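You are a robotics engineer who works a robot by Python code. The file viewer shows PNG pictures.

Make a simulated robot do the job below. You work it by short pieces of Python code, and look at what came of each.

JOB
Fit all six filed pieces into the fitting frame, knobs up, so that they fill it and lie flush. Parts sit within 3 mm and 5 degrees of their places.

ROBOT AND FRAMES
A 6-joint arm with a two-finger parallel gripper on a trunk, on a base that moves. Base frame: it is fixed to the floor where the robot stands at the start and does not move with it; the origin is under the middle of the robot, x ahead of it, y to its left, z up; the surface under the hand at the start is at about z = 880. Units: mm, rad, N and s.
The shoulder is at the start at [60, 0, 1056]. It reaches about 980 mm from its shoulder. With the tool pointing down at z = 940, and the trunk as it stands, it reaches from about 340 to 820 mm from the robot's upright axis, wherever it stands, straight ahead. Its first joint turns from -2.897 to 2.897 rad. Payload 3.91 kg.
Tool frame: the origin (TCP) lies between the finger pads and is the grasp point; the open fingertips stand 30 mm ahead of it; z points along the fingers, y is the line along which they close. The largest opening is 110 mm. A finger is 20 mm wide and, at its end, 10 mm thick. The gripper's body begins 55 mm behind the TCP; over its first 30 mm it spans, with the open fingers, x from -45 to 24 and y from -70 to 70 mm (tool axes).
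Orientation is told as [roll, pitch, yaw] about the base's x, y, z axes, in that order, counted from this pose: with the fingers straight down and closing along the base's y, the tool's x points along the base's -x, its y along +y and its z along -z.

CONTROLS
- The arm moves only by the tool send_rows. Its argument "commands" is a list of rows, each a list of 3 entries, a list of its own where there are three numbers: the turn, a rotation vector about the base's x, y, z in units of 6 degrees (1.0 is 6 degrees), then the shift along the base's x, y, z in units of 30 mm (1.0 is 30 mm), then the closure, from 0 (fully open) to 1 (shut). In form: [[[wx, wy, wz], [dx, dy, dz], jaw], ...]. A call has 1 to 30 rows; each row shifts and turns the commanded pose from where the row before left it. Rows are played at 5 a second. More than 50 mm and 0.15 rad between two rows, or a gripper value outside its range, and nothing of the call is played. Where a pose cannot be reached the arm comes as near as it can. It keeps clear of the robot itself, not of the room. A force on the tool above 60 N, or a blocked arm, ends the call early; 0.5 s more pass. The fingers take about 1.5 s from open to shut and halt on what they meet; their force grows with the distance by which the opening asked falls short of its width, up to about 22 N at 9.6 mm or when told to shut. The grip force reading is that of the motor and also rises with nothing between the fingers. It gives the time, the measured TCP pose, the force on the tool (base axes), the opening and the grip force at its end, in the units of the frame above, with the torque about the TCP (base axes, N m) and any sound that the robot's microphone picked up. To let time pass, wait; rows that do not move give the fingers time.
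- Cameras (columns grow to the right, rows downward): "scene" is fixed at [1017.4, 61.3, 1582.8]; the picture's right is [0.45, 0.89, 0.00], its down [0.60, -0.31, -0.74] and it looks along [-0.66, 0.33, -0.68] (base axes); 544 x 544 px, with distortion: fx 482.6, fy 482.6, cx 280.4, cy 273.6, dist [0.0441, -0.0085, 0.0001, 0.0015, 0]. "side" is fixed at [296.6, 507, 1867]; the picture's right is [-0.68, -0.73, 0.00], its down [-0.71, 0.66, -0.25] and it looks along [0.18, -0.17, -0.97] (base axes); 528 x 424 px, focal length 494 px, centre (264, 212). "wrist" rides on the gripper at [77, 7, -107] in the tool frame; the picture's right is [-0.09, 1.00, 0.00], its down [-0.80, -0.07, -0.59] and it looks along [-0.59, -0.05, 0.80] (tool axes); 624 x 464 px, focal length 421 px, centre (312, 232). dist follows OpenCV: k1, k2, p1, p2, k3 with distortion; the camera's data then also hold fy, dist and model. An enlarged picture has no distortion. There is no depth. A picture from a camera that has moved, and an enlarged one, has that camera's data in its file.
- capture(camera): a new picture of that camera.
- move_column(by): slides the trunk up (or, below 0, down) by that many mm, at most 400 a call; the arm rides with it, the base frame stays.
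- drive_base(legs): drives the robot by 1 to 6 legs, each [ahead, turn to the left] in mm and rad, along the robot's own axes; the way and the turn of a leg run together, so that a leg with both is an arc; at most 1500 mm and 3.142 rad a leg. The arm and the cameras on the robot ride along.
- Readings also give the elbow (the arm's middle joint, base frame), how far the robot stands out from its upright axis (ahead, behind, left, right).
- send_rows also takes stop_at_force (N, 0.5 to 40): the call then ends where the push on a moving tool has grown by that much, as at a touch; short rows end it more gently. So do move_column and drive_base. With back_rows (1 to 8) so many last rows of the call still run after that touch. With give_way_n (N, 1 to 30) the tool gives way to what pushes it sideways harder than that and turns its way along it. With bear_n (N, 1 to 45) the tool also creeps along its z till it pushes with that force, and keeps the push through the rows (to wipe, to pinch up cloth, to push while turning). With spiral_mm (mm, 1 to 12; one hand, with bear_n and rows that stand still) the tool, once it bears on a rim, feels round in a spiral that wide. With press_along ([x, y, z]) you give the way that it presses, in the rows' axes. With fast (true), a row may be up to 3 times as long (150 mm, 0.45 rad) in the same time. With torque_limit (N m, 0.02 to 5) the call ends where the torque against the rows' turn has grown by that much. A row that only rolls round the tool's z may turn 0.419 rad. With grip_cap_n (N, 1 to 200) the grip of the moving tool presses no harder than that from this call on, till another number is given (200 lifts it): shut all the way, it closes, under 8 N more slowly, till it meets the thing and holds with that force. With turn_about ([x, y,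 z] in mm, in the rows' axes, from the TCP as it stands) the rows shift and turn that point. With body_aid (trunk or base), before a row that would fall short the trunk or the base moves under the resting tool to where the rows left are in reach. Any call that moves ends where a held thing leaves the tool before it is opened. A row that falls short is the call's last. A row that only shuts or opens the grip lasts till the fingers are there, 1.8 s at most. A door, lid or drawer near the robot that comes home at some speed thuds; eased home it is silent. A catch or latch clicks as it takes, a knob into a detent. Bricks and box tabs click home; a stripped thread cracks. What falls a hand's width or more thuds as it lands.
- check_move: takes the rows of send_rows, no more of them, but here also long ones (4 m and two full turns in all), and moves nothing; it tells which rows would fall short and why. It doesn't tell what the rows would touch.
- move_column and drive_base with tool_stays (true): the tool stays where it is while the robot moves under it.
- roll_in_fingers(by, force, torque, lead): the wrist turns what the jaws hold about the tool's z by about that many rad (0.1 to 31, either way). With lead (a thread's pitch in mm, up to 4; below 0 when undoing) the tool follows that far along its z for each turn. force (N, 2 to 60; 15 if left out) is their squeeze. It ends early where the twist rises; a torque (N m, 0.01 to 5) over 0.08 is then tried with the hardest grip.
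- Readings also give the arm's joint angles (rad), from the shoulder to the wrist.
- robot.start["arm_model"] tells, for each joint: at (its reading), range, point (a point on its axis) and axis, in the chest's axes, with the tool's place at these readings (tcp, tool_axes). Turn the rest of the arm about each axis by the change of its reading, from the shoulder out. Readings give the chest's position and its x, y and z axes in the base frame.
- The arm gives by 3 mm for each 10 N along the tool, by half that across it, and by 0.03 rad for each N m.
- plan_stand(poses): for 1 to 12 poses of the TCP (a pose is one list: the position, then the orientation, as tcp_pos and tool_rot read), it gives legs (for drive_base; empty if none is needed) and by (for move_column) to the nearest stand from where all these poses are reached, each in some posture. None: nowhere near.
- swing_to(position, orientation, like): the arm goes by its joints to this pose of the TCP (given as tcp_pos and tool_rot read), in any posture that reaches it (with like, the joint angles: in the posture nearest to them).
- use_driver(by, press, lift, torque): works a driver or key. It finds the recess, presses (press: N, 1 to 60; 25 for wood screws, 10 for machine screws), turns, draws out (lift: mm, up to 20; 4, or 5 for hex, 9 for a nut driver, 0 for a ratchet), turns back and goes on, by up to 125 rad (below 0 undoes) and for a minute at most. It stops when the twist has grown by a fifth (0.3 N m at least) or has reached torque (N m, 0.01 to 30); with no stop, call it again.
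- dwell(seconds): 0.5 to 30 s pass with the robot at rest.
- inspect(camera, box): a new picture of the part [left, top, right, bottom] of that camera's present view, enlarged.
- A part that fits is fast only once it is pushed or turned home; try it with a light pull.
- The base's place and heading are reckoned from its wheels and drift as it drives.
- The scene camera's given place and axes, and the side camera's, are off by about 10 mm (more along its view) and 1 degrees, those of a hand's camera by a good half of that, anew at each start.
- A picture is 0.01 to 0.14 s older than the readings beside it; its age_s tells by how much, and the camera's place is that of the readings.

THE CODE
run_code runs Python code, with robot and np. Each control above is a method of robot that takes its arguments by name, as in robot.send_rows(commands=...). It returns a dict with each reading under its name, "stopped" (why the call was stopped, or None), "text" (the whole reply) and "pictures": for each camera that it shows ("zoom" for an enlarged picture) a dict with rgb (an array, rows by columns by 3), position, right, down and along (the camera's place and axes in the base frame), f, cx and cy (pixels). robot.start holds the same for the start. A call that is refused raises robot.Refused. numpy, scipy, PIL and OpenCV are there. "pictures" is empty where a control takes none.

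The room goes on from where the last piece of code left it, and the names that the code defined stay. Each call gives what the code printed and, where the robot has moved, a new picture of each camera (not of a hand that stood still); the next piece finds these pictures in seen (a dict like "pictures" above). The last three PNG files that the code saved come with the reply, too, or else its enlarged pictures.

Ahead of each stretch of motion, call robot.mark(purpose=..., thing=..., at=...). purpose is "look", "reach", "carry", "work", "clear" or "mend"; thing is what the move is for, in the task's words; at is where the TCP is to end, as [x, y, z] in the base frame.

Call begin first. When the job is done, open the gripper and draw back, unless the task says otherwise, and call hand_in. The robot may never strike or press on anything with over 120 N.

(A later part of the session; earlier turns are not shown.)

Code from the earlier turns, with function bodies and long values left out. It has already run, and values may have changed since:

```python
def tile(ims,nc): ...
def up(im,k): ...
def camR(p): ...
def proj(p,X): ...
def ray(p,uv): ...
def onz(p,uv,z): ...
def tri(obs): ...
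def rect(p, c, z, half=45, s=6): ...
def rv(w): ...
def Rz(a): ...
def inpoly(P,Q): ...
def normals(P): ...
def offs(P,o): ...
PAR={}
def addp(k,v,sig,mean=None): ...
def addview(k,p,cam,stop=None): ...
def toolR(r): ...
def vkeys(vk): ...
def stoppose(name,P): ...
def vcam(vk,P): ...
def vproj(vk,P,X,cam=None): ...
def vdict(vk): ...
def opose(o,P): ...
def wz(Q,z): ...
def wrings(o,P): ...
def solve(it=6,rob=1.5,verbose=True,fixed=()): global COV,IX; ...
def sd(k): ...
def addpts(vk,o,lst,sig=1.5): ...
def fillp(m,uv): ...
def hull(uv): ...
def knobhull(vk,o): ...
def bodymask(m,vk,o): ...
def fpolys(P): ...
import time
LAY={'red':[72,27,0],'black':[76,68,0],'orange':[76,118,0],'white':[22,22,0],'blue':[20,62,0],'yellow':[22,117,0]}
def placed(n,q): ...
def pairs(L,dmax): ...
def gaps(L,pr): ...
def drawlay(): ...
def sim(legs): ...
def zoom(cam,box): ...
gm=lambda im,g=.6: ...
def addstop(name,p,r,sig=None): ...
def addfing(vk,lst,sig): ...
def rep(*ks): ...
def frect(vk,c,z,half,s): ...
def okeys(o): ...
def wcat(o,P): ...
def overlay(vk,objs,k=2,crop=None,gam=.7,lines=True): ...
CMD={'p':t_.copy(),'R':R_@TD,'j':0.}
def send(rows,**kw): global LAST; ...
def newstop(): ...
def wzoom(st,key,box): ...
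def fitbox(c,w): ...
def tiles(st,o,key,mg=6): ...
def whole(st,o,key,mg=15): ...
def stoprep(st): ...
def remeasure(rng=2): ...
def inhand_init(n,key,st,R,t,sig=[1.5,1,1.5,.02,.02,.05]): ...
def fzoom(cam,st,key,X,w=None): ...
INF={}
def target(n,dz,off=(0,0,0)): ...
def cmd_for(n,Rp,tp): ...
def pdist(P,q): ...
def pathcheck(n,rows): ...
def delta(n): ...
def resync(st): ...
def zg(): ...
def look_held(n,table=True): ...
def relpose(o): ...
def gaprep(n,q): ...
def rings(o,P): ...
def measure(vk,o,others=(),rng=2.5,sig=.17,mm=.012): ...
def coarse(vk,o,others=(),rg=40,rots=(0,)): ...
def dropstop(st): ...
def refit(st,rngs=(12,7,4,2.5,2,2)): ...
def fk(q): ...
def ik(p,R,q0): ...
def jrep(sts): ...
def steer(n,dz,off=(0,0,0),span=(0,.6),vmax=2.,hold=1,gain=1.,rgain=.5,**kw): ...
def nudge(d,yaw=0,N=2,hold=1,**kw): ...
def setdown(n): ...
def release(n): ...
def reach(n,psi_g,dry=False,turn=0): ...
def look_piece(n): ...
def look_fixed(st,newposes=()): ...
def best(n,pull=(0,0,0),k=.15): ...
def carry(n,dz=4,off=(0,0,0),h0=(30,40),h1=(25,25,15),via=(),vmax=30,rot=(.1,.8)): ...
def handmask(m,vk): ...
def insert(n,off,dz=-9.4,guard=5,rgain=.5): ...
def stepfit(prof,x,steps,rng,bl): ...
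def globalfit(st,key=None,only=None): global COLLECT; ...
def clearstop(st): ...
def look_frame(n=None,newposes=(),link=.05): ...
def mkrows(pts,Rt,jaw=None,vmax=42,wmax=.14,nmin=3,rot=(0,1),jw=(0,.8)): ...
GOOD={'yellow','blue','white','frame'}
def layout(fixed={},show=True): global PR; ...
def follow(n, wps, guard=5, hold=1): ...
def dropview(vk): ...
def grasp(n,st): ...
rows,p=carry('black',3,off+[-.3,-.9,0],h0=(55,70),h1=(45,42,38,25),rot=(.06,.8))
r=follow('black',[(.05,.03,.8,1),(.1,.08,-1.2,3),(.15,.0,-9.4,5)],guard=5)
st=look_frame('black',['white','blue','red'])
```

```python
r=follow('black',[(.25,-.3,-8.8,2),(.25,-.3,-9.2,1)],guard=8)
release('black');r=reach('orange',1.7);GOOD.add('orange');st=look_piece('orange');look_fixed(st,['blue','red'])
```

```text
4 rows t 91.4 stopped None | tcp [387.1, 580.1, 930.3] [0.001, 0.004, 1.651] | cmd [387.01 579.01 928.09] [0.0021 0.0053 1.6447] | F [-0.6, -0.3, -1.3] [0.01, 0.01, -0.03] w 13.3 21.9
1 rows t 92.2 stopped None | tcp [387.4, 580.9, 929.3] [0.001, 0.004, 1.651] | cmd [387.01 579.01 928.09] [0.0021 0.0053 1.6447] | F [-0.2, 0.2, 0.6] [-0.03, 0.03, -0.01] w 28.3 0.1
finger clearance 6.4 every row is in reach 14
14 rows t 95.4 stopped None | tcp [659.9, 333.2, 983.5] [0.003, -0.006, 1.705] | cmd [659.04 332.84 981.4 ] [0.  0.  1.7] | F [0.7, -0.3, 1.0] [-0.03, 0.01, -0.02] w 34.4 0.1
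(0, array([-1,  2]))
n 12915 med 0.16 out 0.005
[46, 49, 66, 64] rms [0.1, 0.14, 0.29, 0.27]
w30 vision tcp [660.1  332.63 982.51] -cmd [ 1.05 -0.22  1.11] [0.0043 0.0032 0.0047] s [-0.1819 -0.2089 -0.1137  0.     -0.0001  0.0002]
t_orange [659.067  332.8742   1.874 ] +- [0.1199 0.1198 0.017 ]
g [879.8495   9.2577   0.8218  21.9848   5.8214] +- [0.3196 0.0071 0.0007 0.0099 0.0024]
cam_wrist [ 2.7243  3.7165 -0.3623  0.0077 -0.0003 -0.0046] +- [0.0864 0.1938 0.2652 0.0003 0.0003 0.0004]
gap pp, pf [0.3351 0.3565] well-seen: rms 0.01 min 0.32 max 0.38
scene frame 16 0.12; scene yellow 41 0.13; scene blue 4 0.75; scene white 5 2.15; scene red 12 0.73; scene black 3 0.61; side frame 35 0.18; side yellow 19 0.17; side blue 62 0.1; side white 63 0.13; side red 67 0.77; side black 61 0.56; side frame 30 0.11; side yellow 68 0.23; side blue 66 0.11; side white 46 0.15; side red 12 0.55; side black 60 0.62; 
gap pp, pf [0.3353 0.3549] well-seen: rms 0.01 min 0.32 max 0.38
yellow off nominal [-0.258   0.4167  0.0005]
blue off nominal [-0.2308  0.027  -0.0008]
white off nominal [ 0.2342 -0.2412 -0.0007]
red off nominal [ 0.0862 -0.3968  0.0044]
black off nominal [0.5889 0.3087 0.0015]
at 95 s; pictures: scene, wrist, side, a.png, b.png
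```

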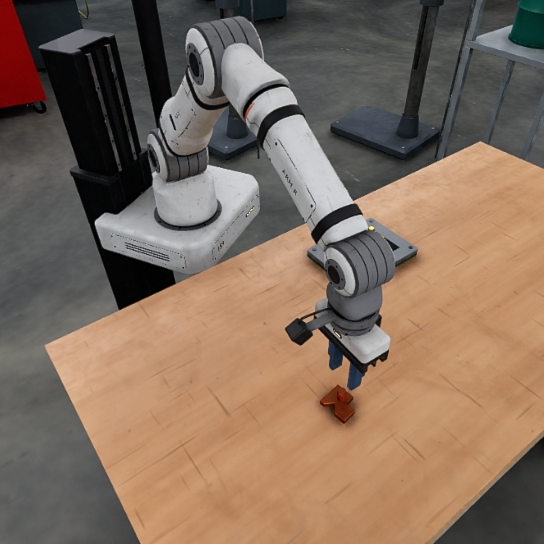

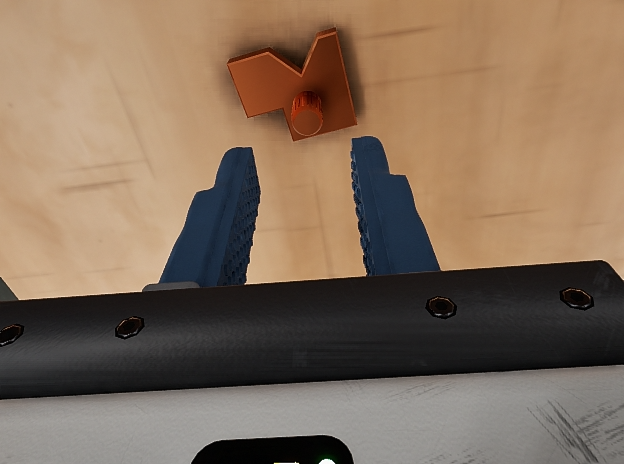

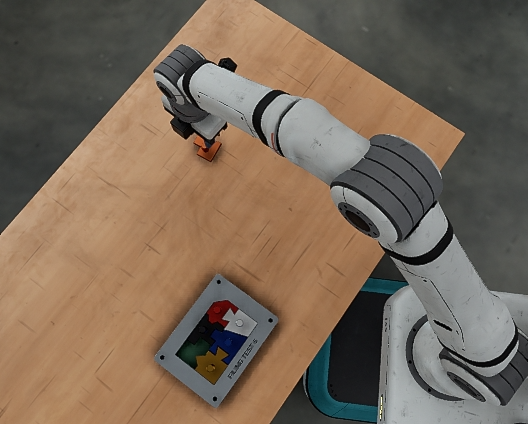

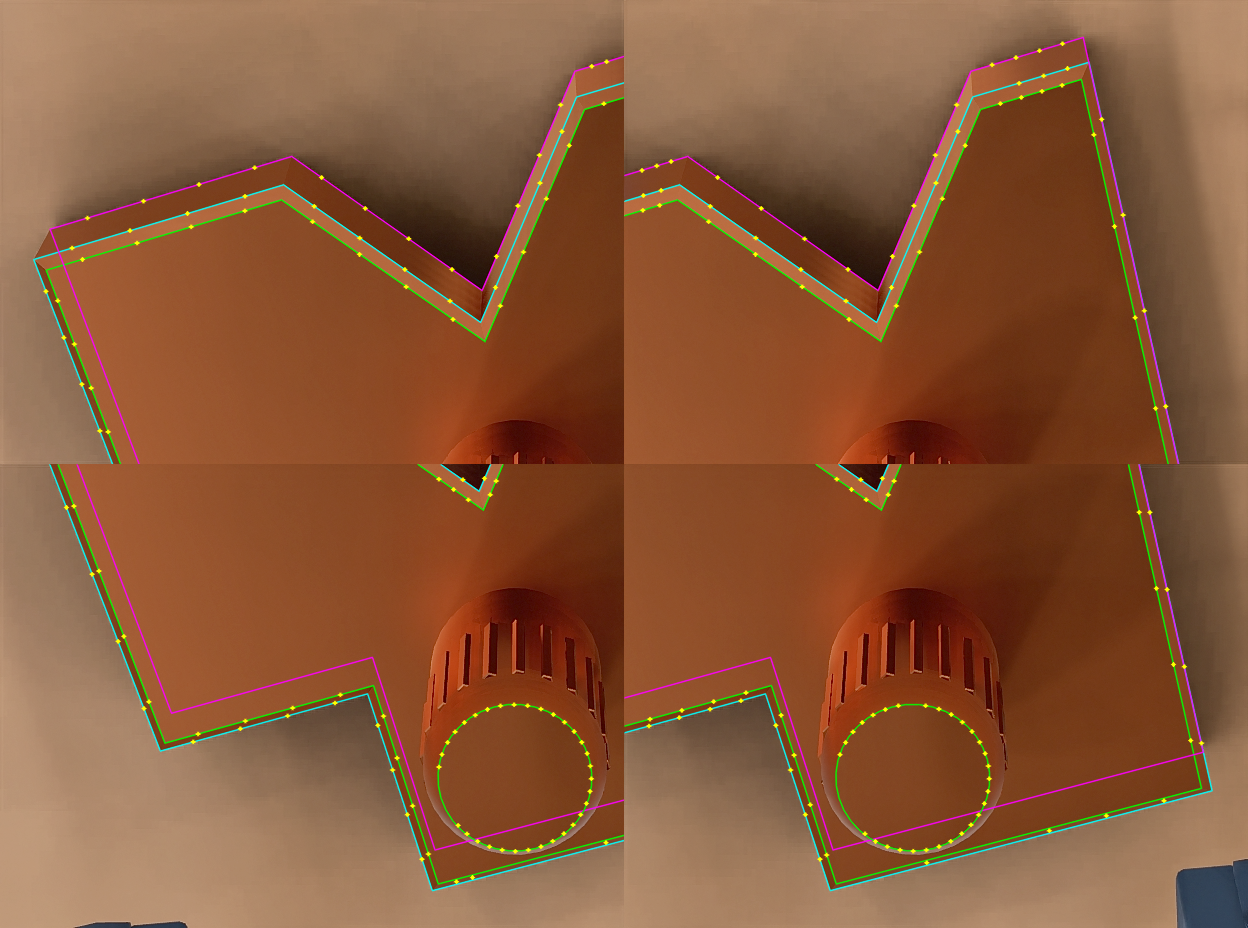

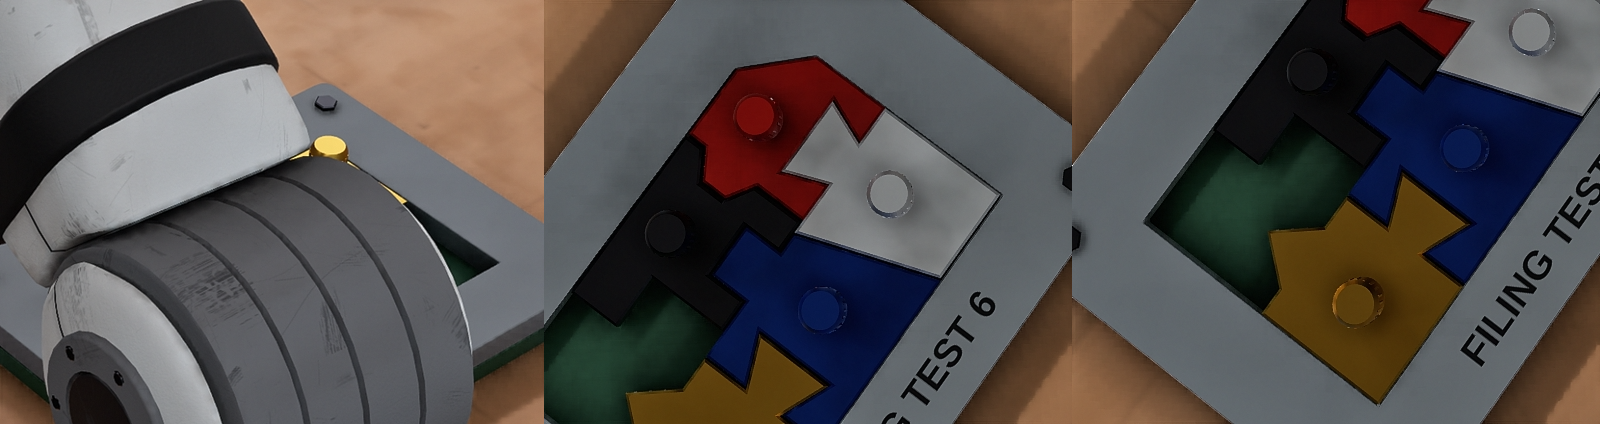

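```python
dropview(('scene',st+'fr'))
r=grasp('orange',st);st=look_held('orange');off=best('orange')
rows,p=carry('orange',3,off+[-.3,-.7,0],h0=(35,45),h1=(28,28,25,15))
print(np.c_[(CMD['p']+np.cumsum([np.array(b)*30 for a,b,c in rows],0)).round(),np.cumsum([a[2]*6 for a,b,c in rows]).round()].tolist())
rows2,p=carry('orange',3,off+[-.3,-.7,0],h0=(35,45),via=[(520,600,965)],h1=(25,22,15))
print(np.c_[(CMD['p']+np.cumsum([np.array(b)*30 for a,b,c in rows2],0)).round(),np.cumsum([a[2]*6 for a,b,c in rows2]).round()].tolist())
```

```text
shift [ -0.402    0.1173 -60.3246]
8 rows t 97.5 stopped None | tcp [659.2, 333.6, 923.1] [0.002, -0.004, 1.705] | cmd [658.64 332.96 921.08] [0.  0.  1.7] | F [0.8, 0.4, -0.1] [0.01, 0.06, -0.01] w 13.6 22.3
(np.float64(6.938893903907228e-18), array([2, 0]))
n 13676 med 0.17 out 0.005
[43, 42, 19, 28, 35] rms [0.2, 0.24, 0.2, 0.29, 0.18]
w31 vision tcp [658.9  333.4  922.37] -cmd [0.26 0.44 1.29] [0.0031 0.0031 0.0048] s [ 0.1244  0.1878 -0.3486  0.0002 -0.0002  0.0001]
h_orangew31 [ -0.7029  -0.0874 -42.4741  -0.0028   0.0036   0.1708] +- [0.0846 0.0714 0.3065 0.0007 0.0007 0.0158]
g [879.8448   9.2575   0.8219  21.9837   5.8216] +- [0.3129 0.007  0.0007 0.0097 0.0024]
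cam_wrist [ 2.7226  3.7073 -0.3439  0.0077 -0.0003 -0.0046] +- [0.0859 0.1901 0.26   0.0003 0.0003 0.0004]
piece [658.9527 332.8471 879.8945] [-0.0001  0.0002  1.8756] was [659.052  332.8606   1.874 ]
best offset [0.0166 0.1776 0.0004] min gap 0.17
least clearance to knobs 1.7
21 rows; top 967.0 every row is in reach
[[659.0, 333.0, 923.0, -0.0], [658.0, 334.0, 930.0, -0.0], [653.0, 339.0, 940.0, -2.0], [643.0, 350.0, 946.0, -9.0], [628.0, 365.0, 951.0, -16.0], [610.0, 383.0, 955.0, -23.0], [590.0, 404.0, 958.0, -31.0], [570.0, 426.0, 960.0, -38.0], [549.0, 447.0, 962.0, -45.0], [528.0, 468.0, 964.0, -53.0], [508.0, 490.0, 965.0, -60.0], [487.0, 511.0, 966.0, -67.0], [466.0, 533.0, 967.0, -75.0], [446.0, 554.0, 967.0, -82.0], [425.0, 575.0, 967.0, -90.0], [407.0, 594.0, 966.0, -96.0], [393.0, 609.0, 965.0, -97.0], [382.0, 621.0, 962.0, -97.0], [378.0, 625.0, 952.0, -97.0], [378.0, 625.0, 945.0, -97.0], [378.0, 625.0, 942.0, -97.0]]
least clearance to knobs 0.0
21 rows; top 964.0 every row is in reach
[[659.0, 333.0, 923.0, -0.0], [658.0, 334.0, 931.0, -0.0], [655.0, 339.0, 940.0, -2.0], [647.0, 352.0, 947.0, -9.0], [636.0, 369.0, 952.0, -16.0], [621.0, 391.0, 956.0, -23.0], [604.0, 414.0, 958.0, -31.0], [586.0, 438.0, 960.0, -38.0], [567.0, 461.0, 962.0, -45.0], [547.0, 484.0, 963.0, -53.0], [527.0, 506.0, 963.0, -60.0], [506.0, 527.0, 964.0, -67.0], [485.0, 548.0, 964.0, -75.0], [463.0, 567.0, 964.0, -82.0], [440.0, 586.0, 964.0, -90.0], [419.0, 602.0, 963.0, -96.0], [401.0, 613.0, 962.0, -97.0], [386.0, 621.0, 959.0, -97.0], [378.0, 624.0, 952.0, -97.0], [378.0, 625.0, 945.0, -97.0], [378.0, 625.0, 942.0, -97.0]]
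at 98 s; pictures: scene, wrist, side, a.png
```

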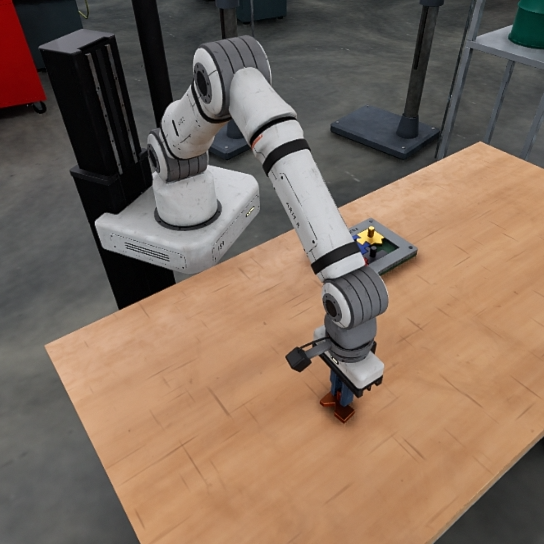

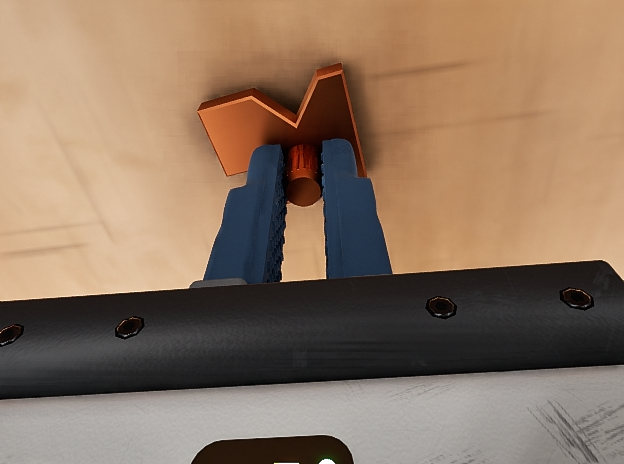

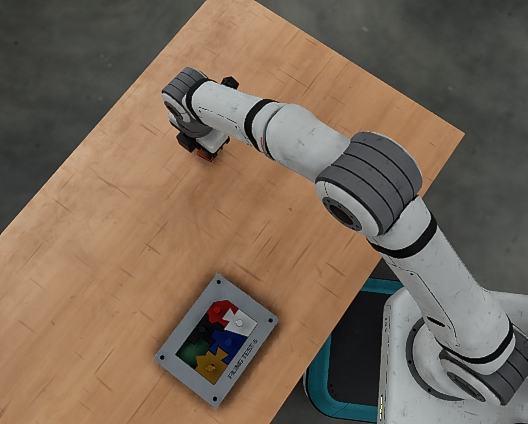

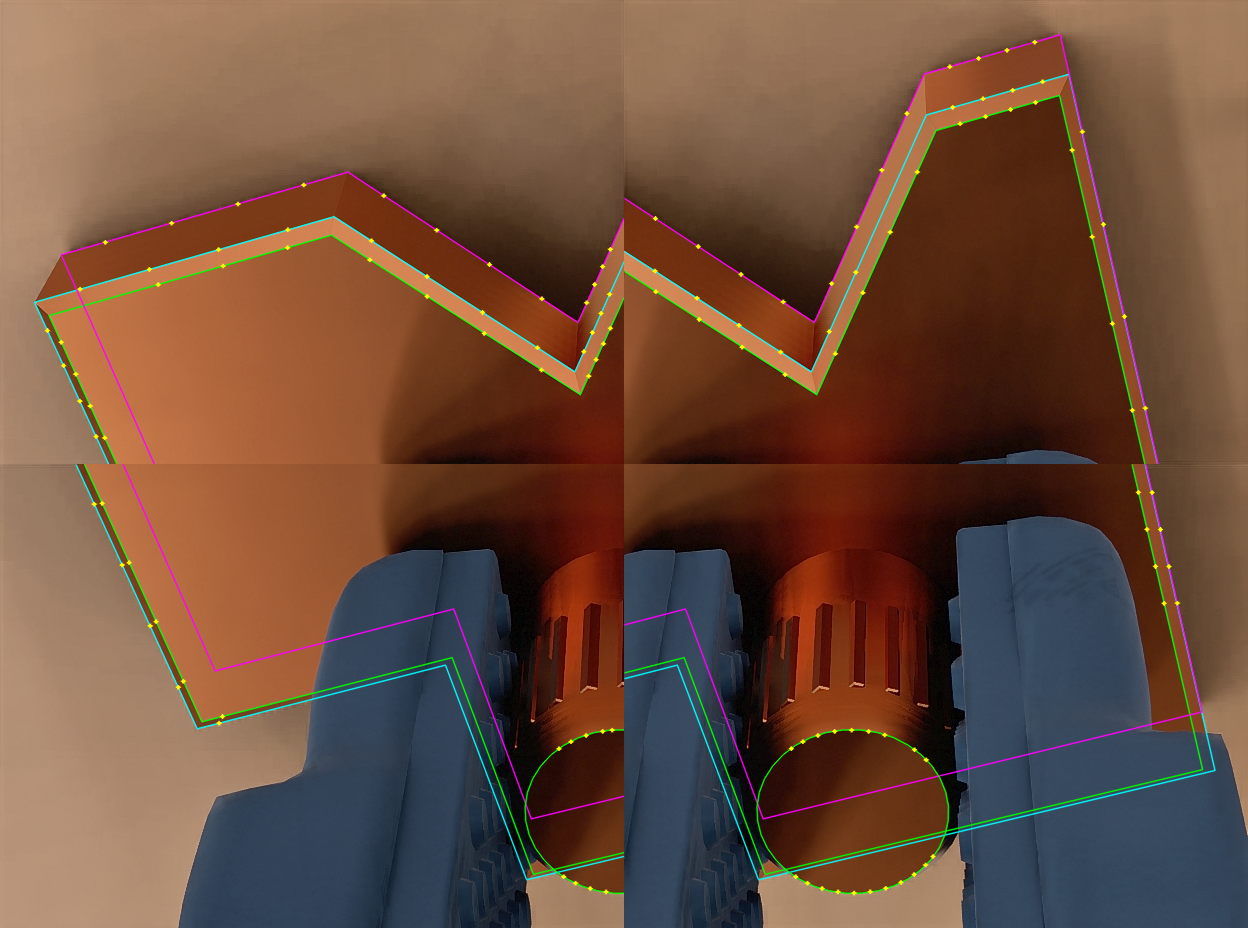

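```python
import io,contextlib
buf=io.StringIO()
with contextlib.redirect_stdout(buf): rows,p=carry('orange',2.5,off+[-.3,-.7,0],h0=(35,45),via=[(520,580,972)],h1=(42,42,42,30))
print(buf.getvalue());clr=float(buf.getvalue().split('knobs')[1].split()[0])
if clr>=9:
    robot.mark(purpose='carry',thing='orange filed piece',at=[float(x) for x in p-[0,0,12]])
    r=send(rows+[[[0,0,0],[0,0,0],1.]])
    if not r['stopped']:
        PAR[INF['red'][1]][:]=PAR['f_redw29'];PAR[INF['black'][1]][:]=LAY['black']+[.3,.2,.004]
        t0=time.time();st=look_frame('orange',['black','red']);jrep([st]);off=best('orange');print(time.time()-t0)
```

```text
least clearance to knobs 7.6
22 rows; top 979.0 every row is in reach
at 98 s; pictures: scene, wrist, side
```

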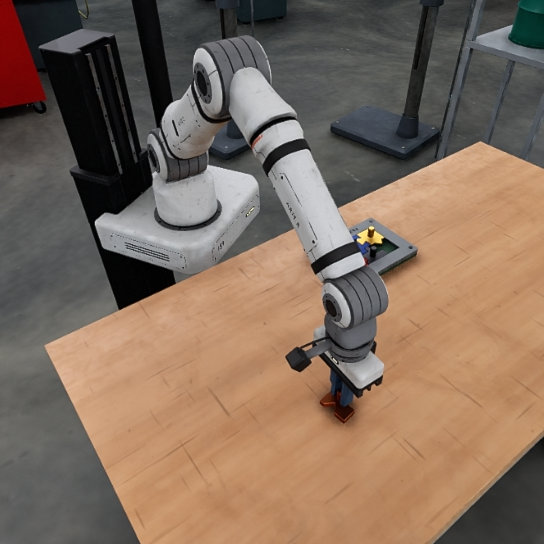

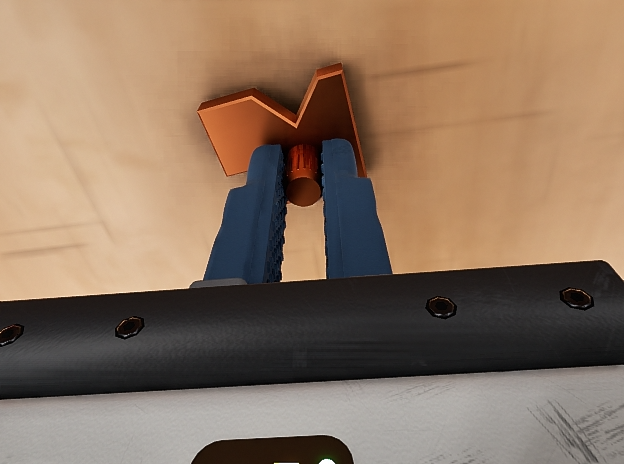

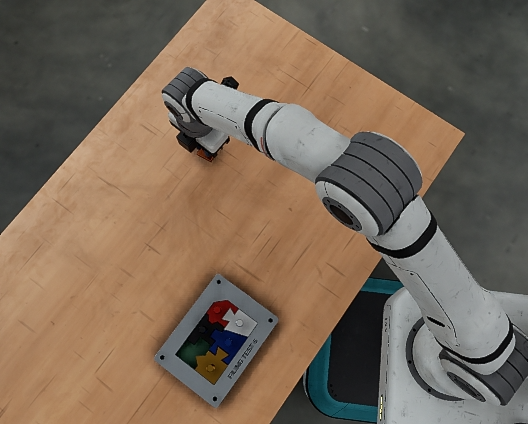

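```python
print('seated clearance',pdist(placed('orange',LAY['orange']),LAY['black'][:2])-7.3)
robot.mark(purpose='carry',thing='orange filed piece',at=[float(x) for x in p-[0,0,12]])
r=send(rows+[[[0,0,0],[0,0,0],1.]])
if not r['stopped']:
    PAR[INF['red'][1]][:]=PAR['f_redw29'];PAR[INF['black'][1]][:]=LAY['black']+[.3,.2,.004]
    t0=time.time();st=look_frame('orange',['black','red']);jrep([st]);off=best('orange');print(time.time()-t0)
```

```text
seated clearance 7.982141664218655
23 rows t 102.2 stopped None | tcp [376.9, 624.6, 942.4] [0.002, -0.006, 0.006] | cmd [377.89 624.58 941.76] [ 0.0028 -0.0036  0.0006] | F [-0.2, 0.1, -1.3] [0.02, -0.01, 0.0] w 13.5 22.2
held moved 0.0 [0 1]
global s_w32 [ 0.7294 -0.1861 -0.453   0.0003  0.001  -0.0002] 14.9
  frame wrist 52 0.87 0.13;  frame scene 37 0.1 0.0;  yellow wrist 97 0.28 0.0;  yellow scene 25 0.13 0.0;  blue wrist 119 0.23 0.03;  blue scene 50 0.24 0.12;  white wrist 62 0.34 0.0;  white scene 55 0.13 0.0;  red wrist 138 0.3 0.01;  red scene 58 0.13 0.09;  black wrist 110 0.25 0.06;  black scene 16 0.25 0.0;  orange wrist 127 0.14 0.0;  orange scene 17 0.19 0.0;
w32 vision tcp [377.67 624.6  942.33] -cmd [-0.23  0.02  0.57] [-0.0006 -0.0002  0.0041] s [ 0.6902 -0.1589 -0.4525  0.0001  0.001  -0.0004]
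gap pp, pf [0.3345 0.3546] well-seen: rms 0.009 min 0.32 max 0.38
yellow off nominal [-0.2541  0.4153  0.0004]
blue off nominal [-0.2023  0.0276 -0.0002]
white off nominal [ 0.2313 -0.2365 -0.0008]
red off nominal [-0.0959 -0.3987 -0.0008]
black off nominal [0.2768 0.3374 0.0048]
in hand [ -0.6113  -0.0909 -42.4697  -0.0024   0.0032   0.1709]
orange HELD off nominal [-0.3842 -0.5286  0.0046] dz 3.08 tilt [-0.0003 -0.0005]
gaps {('blue', 4): [0.29, 0.25], ('yellow', 4): [0.3, 0.25], ('yellow', 5): [1.11, 1.04], ('yellow', 6): [-0.54, -0.62], ('yellow', 7): [0.16, 0.12], ('black', 1): [-0.52, -0.52], ('black', 2): [0.8, 0.78], ('black', 3): [-0.53, -0.52], ('frame', 0): [0.84, 0.68], ('frame', 8): [1.01, 0.81]}
change in hand [ 0.0708 -0.0073  0.0183  0.0002 -0.0002  0.    ]
w32 cmd [-0.1016  0.4632  1.947  -0.0012  0.7269  0.7935] vis-cmd (mrad) [-0.6 -1.1 -0.1 -0.9  1.5 -2.9] read-cmd [-3.4 -2.2 -1.  -1.8  3.1 -1.5]
best offset [0.0114 0.1989 0.0014] min gap 0.13
28.582241773605347
at 102 s; pictures: scene, wrist, side, a.png, b.png
```

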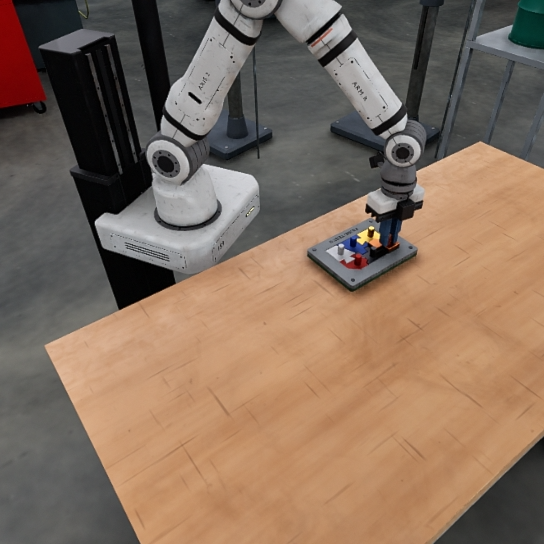

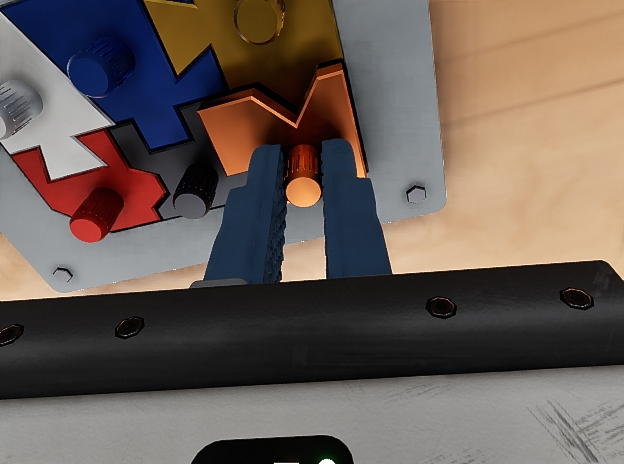

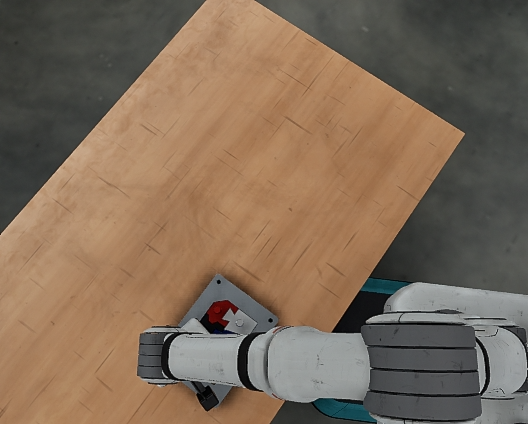

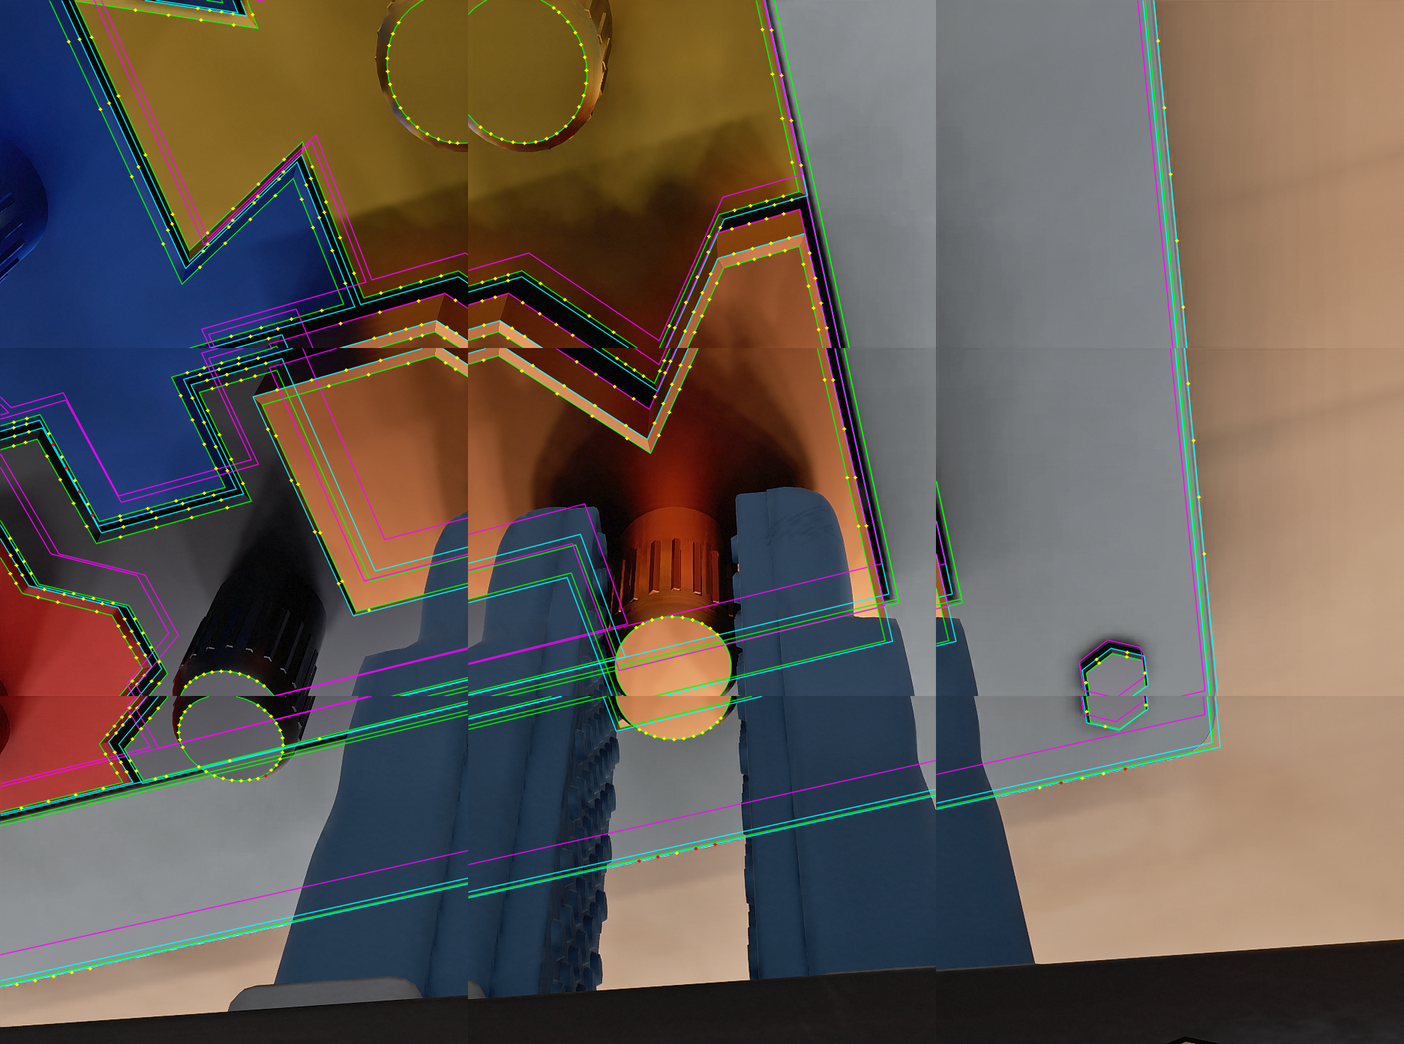

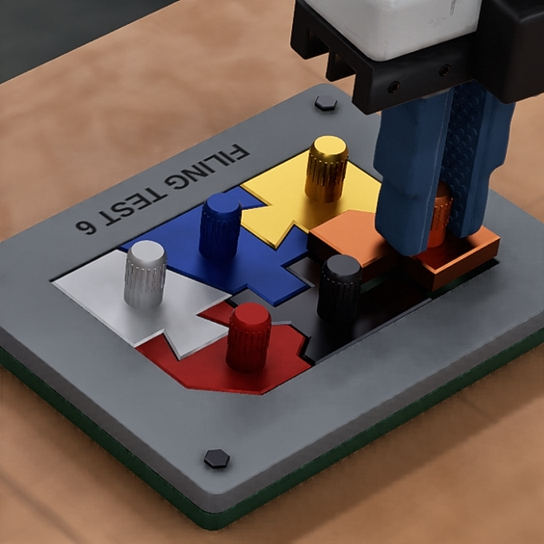

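```python
r=follow('orange',[(0,.15,1.0,2)],guard=5);st=look_frame('orange');jrep([st]);off=best('orange')
```

```text
3 rows t 103.0 stopped None | tcp [378.1, 625.2, 940.0] [0.002, -0.006, 0.006] | cmd [378.15 625.32 939.68] [ 0.0028 -0.0036  0.0006] | F [-0.4, 0.7, -2.6] [-0.02, -0.04, -0.03] w 13.5 22.1
held moved 0.0 [0 0]
global s_w33 [ 0.4238  0.064   0.1198  0.0006  0.0003 -0.    ] 15.7
  frame wrist 56 0.82 0.2;  frame scene 36 0.11 0.0;  yellow wrist 92 0.29 0.0;  yellow scene 23 0.14 0.0;  blue wrist 122 0.13 0.01;  blue scene 50 0.24 0.16;  white wrist 52 0.35 0.0;  white scene 55 0.13 0.0;  red wrist 134 0.31 0.01;  red scene 58 0.13 0.09;  black wrist 110 0.22 0.07;  black scene 14 0.25 0.0;  orange wrist 127 0.14 0.0;  orange scene 15 0.29 0.0;
w33 vision tcp [378.21 625.51 940.31] -cmd [0.06 0.19 0.63] [-0.0008 -0.0004  0.0044] s [0.4011 0.0732 0.0879 0.0002 0.0006 0.0001]
gap pp, pf [0.3344 0.3555] well-seen: rms 0.009 min 0.32 max 0.38
yellow off nominal [-0.252   0.4091  0.0004]
blue off nominal [-0.2007  0.0215 -0.0002]
white off nominal [ 0.2322 -0.2382 -0.0008]
red off nominal [-0.0957 -0.4036 -0.0007]
black off nominal [0.277  0.3319 0.0048]
in hand [ -0.5915  -0.082  -42.4761  -0.0021   0.0028   0.1711]
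orange HELD off nominal [0.3652 0.26   0.005 ] dz 1.07 tilt [-0.0003 -0.0012]
gaps {('blue', 4): [1.05, 1.01], ('yellow', 4): [1.06, 1.0], ('yellow', 5): [0.99, 0.91], ('yellow', 6): [0.54, 0.46], ('yellow', 7): [0.9, 0.85], ('black', 1): [0.27, 0.27], ('black', 2): [0.04, 0.02], ('black', 3): [0.26, 0.26], ('frame', 0): [0.1, -0.08], ('frame', 8): [0.23, 0.01]}
change in hand [ 0.0046  0.0037  0.0027  0.0001 -0.0003  0.    ]
w33 cmd [-0.1022  0.468   1.9459 -0.0013  0.7232  0.7942] vis-cmd (mrad) [-0.5 -0.6 -1.2 -1.3  2.1 -3. ] read-cmd [-2.8 -2.  -1.9 -1.7  2.8 -0.2]
best offset [0.0102 0.1964 0.0014] min gap 0.14
at 103 s; pictures: scene, wrist, side, a.png, b.png
```

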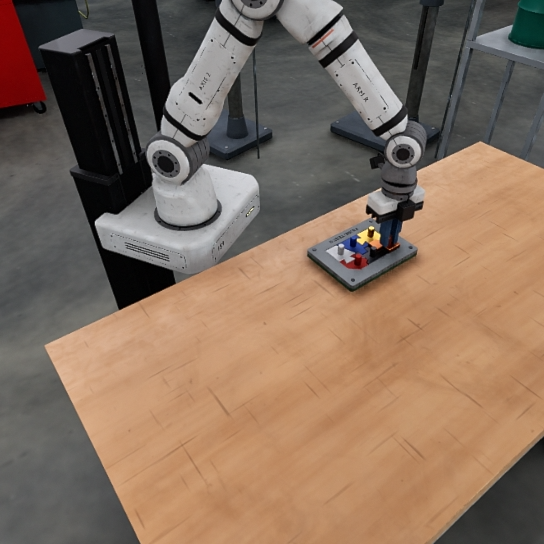

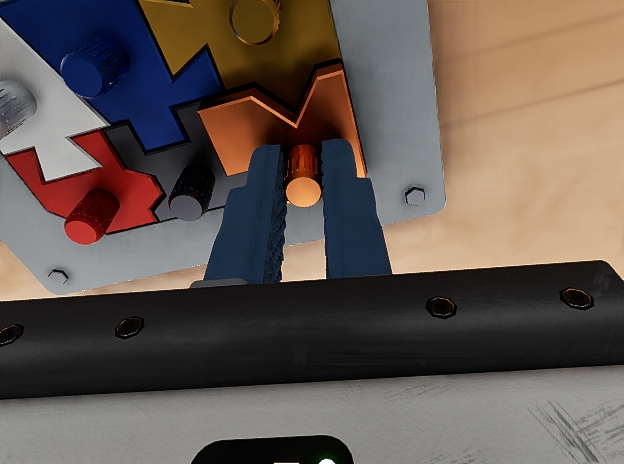

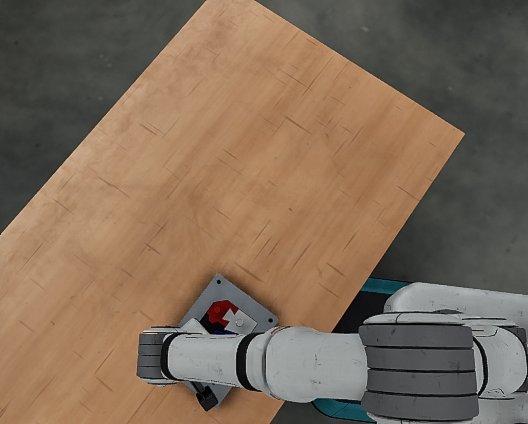

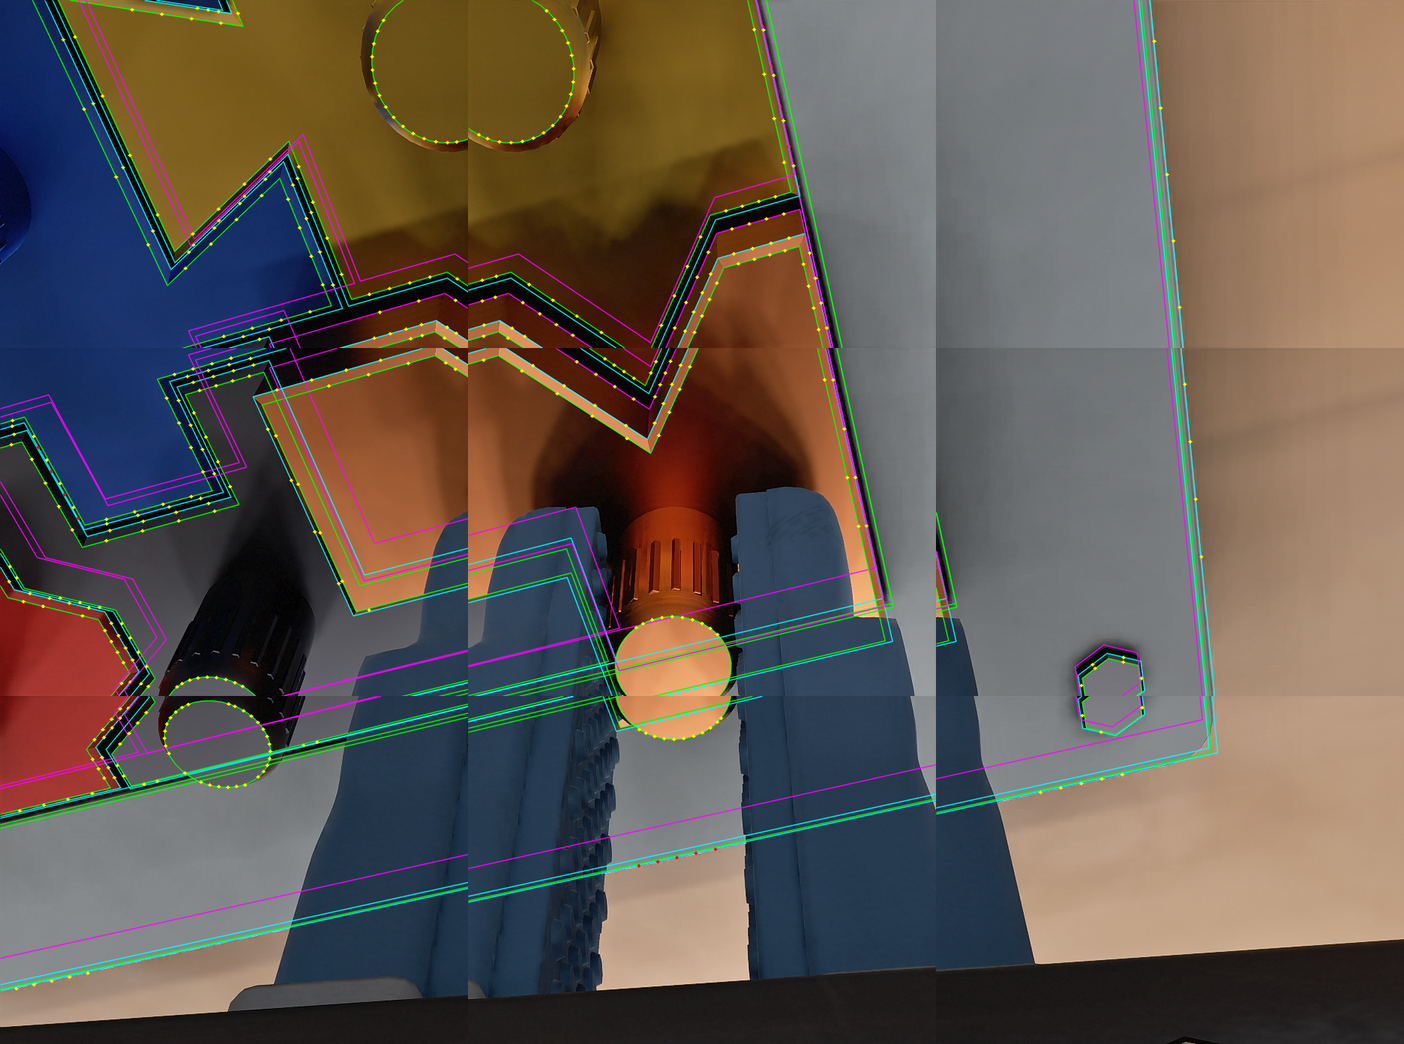

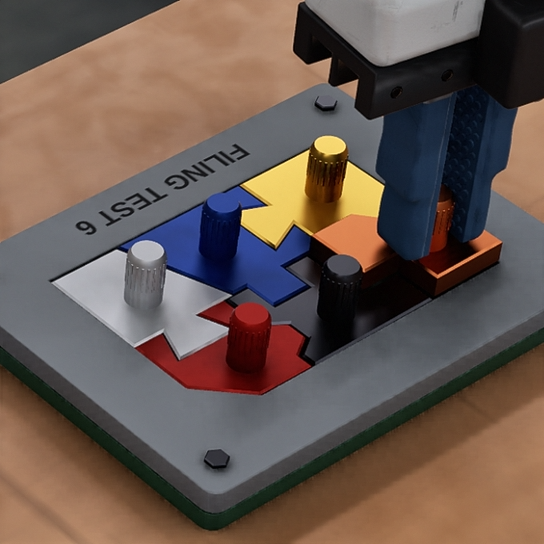

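```python
r=follow('orange',[(.05,.14,.7,1),(0,.12,-1.2,3),(0,.12,-9.7,5)],guard=5);print(r['text']);st=look_frame('orange',['black'])
```

```text
10 rows t 105.2 stopped None | tcp [377.0, 624.8, 929.9] [0.002, -0.006, 0.006] | cmd [377.81 625.12 928.92] [ 0.0028 -0.0036  0.0006] | F [-0.3, -1.0, -0.4] [0.01, 0.04, 0.03] w 13.5 22.1
time_s: 105.2
tcp_pos: [377.0, 624.8, 929.9]
tool_rot: [0.002, -0.006, 0.006]
contact_force: [-0.3, -1.0, -0.4]
wrist_torque: [0.01, 0.04, 0.03]
width: 13.5
grip_force: 22.1
joint angles: [-0.105, 0.483, 0.0, 1.951, -0.003, 0.703, 0.792]
elbow: [186.5, 431.0, 1393.4]
joints allow a turn about the tool's z of: [2.094, -3.665]
trunk travel left (down, up): [-481.0, 129.0]
robot x, y, heading: [-12.3, 236.2, 0.693]
stands out: [601.0, 260.0, 263.0, 263.0]
chest position: [-11.3, 238.3, 1055.7]
chest axes: [[0.7701, 0.638, -0.0002], [-0.638, 0.7701, 0.0], [0.0001, 0.0001, 1.0]]
held moved 0.0 [1 0]
global s_w34 [ 0.8882  0.1022  0.8072 -0.0003  0.002  -0.001 ] 13.56
  frame wrist 41 0.75 0.07;  frame scene 36 0.11 0.0;  yellow wrist 89 1.42 0.43;  yellow scene 14 0.52 0.0;  blue wrist 128 0.4 0.04;  blue scene 50 0.24 0.1;  white wrist 52 0.32 0.0;  white scene 55 0.13 0.0;  red wrist 139 0.23 0.0;  red scene 58 0.13 0.07;  black wrist 99 0.2 0.02;  black scene 14 0.26 0.07;  orange wrist 98 0.18 0.0;  orange scene 11 0.21 0.0;
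w34 vision tcp [378.03 624.89 930.25] -cmd [ 0.22 -0.22  1.33] [-0.0009  0.0001  0.0038] s [ 0.8064  0.0951  0.8182  0.0001  0.0013 -0.0008]
gap pp, pf [0.3336 0.3564] well-seen: rms 0.009 min 0.32 max 0.38
yellow off nominal [-0.2533  0.4032  0.0004]
blue off nominal [-0.1915  0.0329 -0.0003]
white off nominal [ 0.2368 -0.2315 -0.0009]
red off nominal [-0.0898 -0.4009 -0.0008]
black off nominal [0.2863 0.0462 0.004 ]
in hand [ -0.5845  -0.0682 -42.4655  -0.0017   0.0026   0.1709]
orange HELD off nominal [ 0.1022 -0.3161  0.0044] dz -8.94 tilt [ 0.0001 -0.0009]
gaps {('blue', 4): [0.76, 0.72], ('yellow', 4): [0.78, 0.73], ('yellow', 5): [1.24, 1.17], ('yellow', 6): [-0.06, -0.13], ('yellow', 7): [0.64, 0.6], ('black', 1): [-0.01, -0.02], ('black', 2): [0.35, 0.32], ('black', 3): [-0.04, -0.04], ('frame', 0): [0.35, 0.19], ('frame', 8): [0.79, 0.6]}
change in hand [-0.0031  0.0054  0.0113  0.0002 -0.0001 -0.    ]
at 105 s; pictures: scene, wrist, side, a.png, b.png
```

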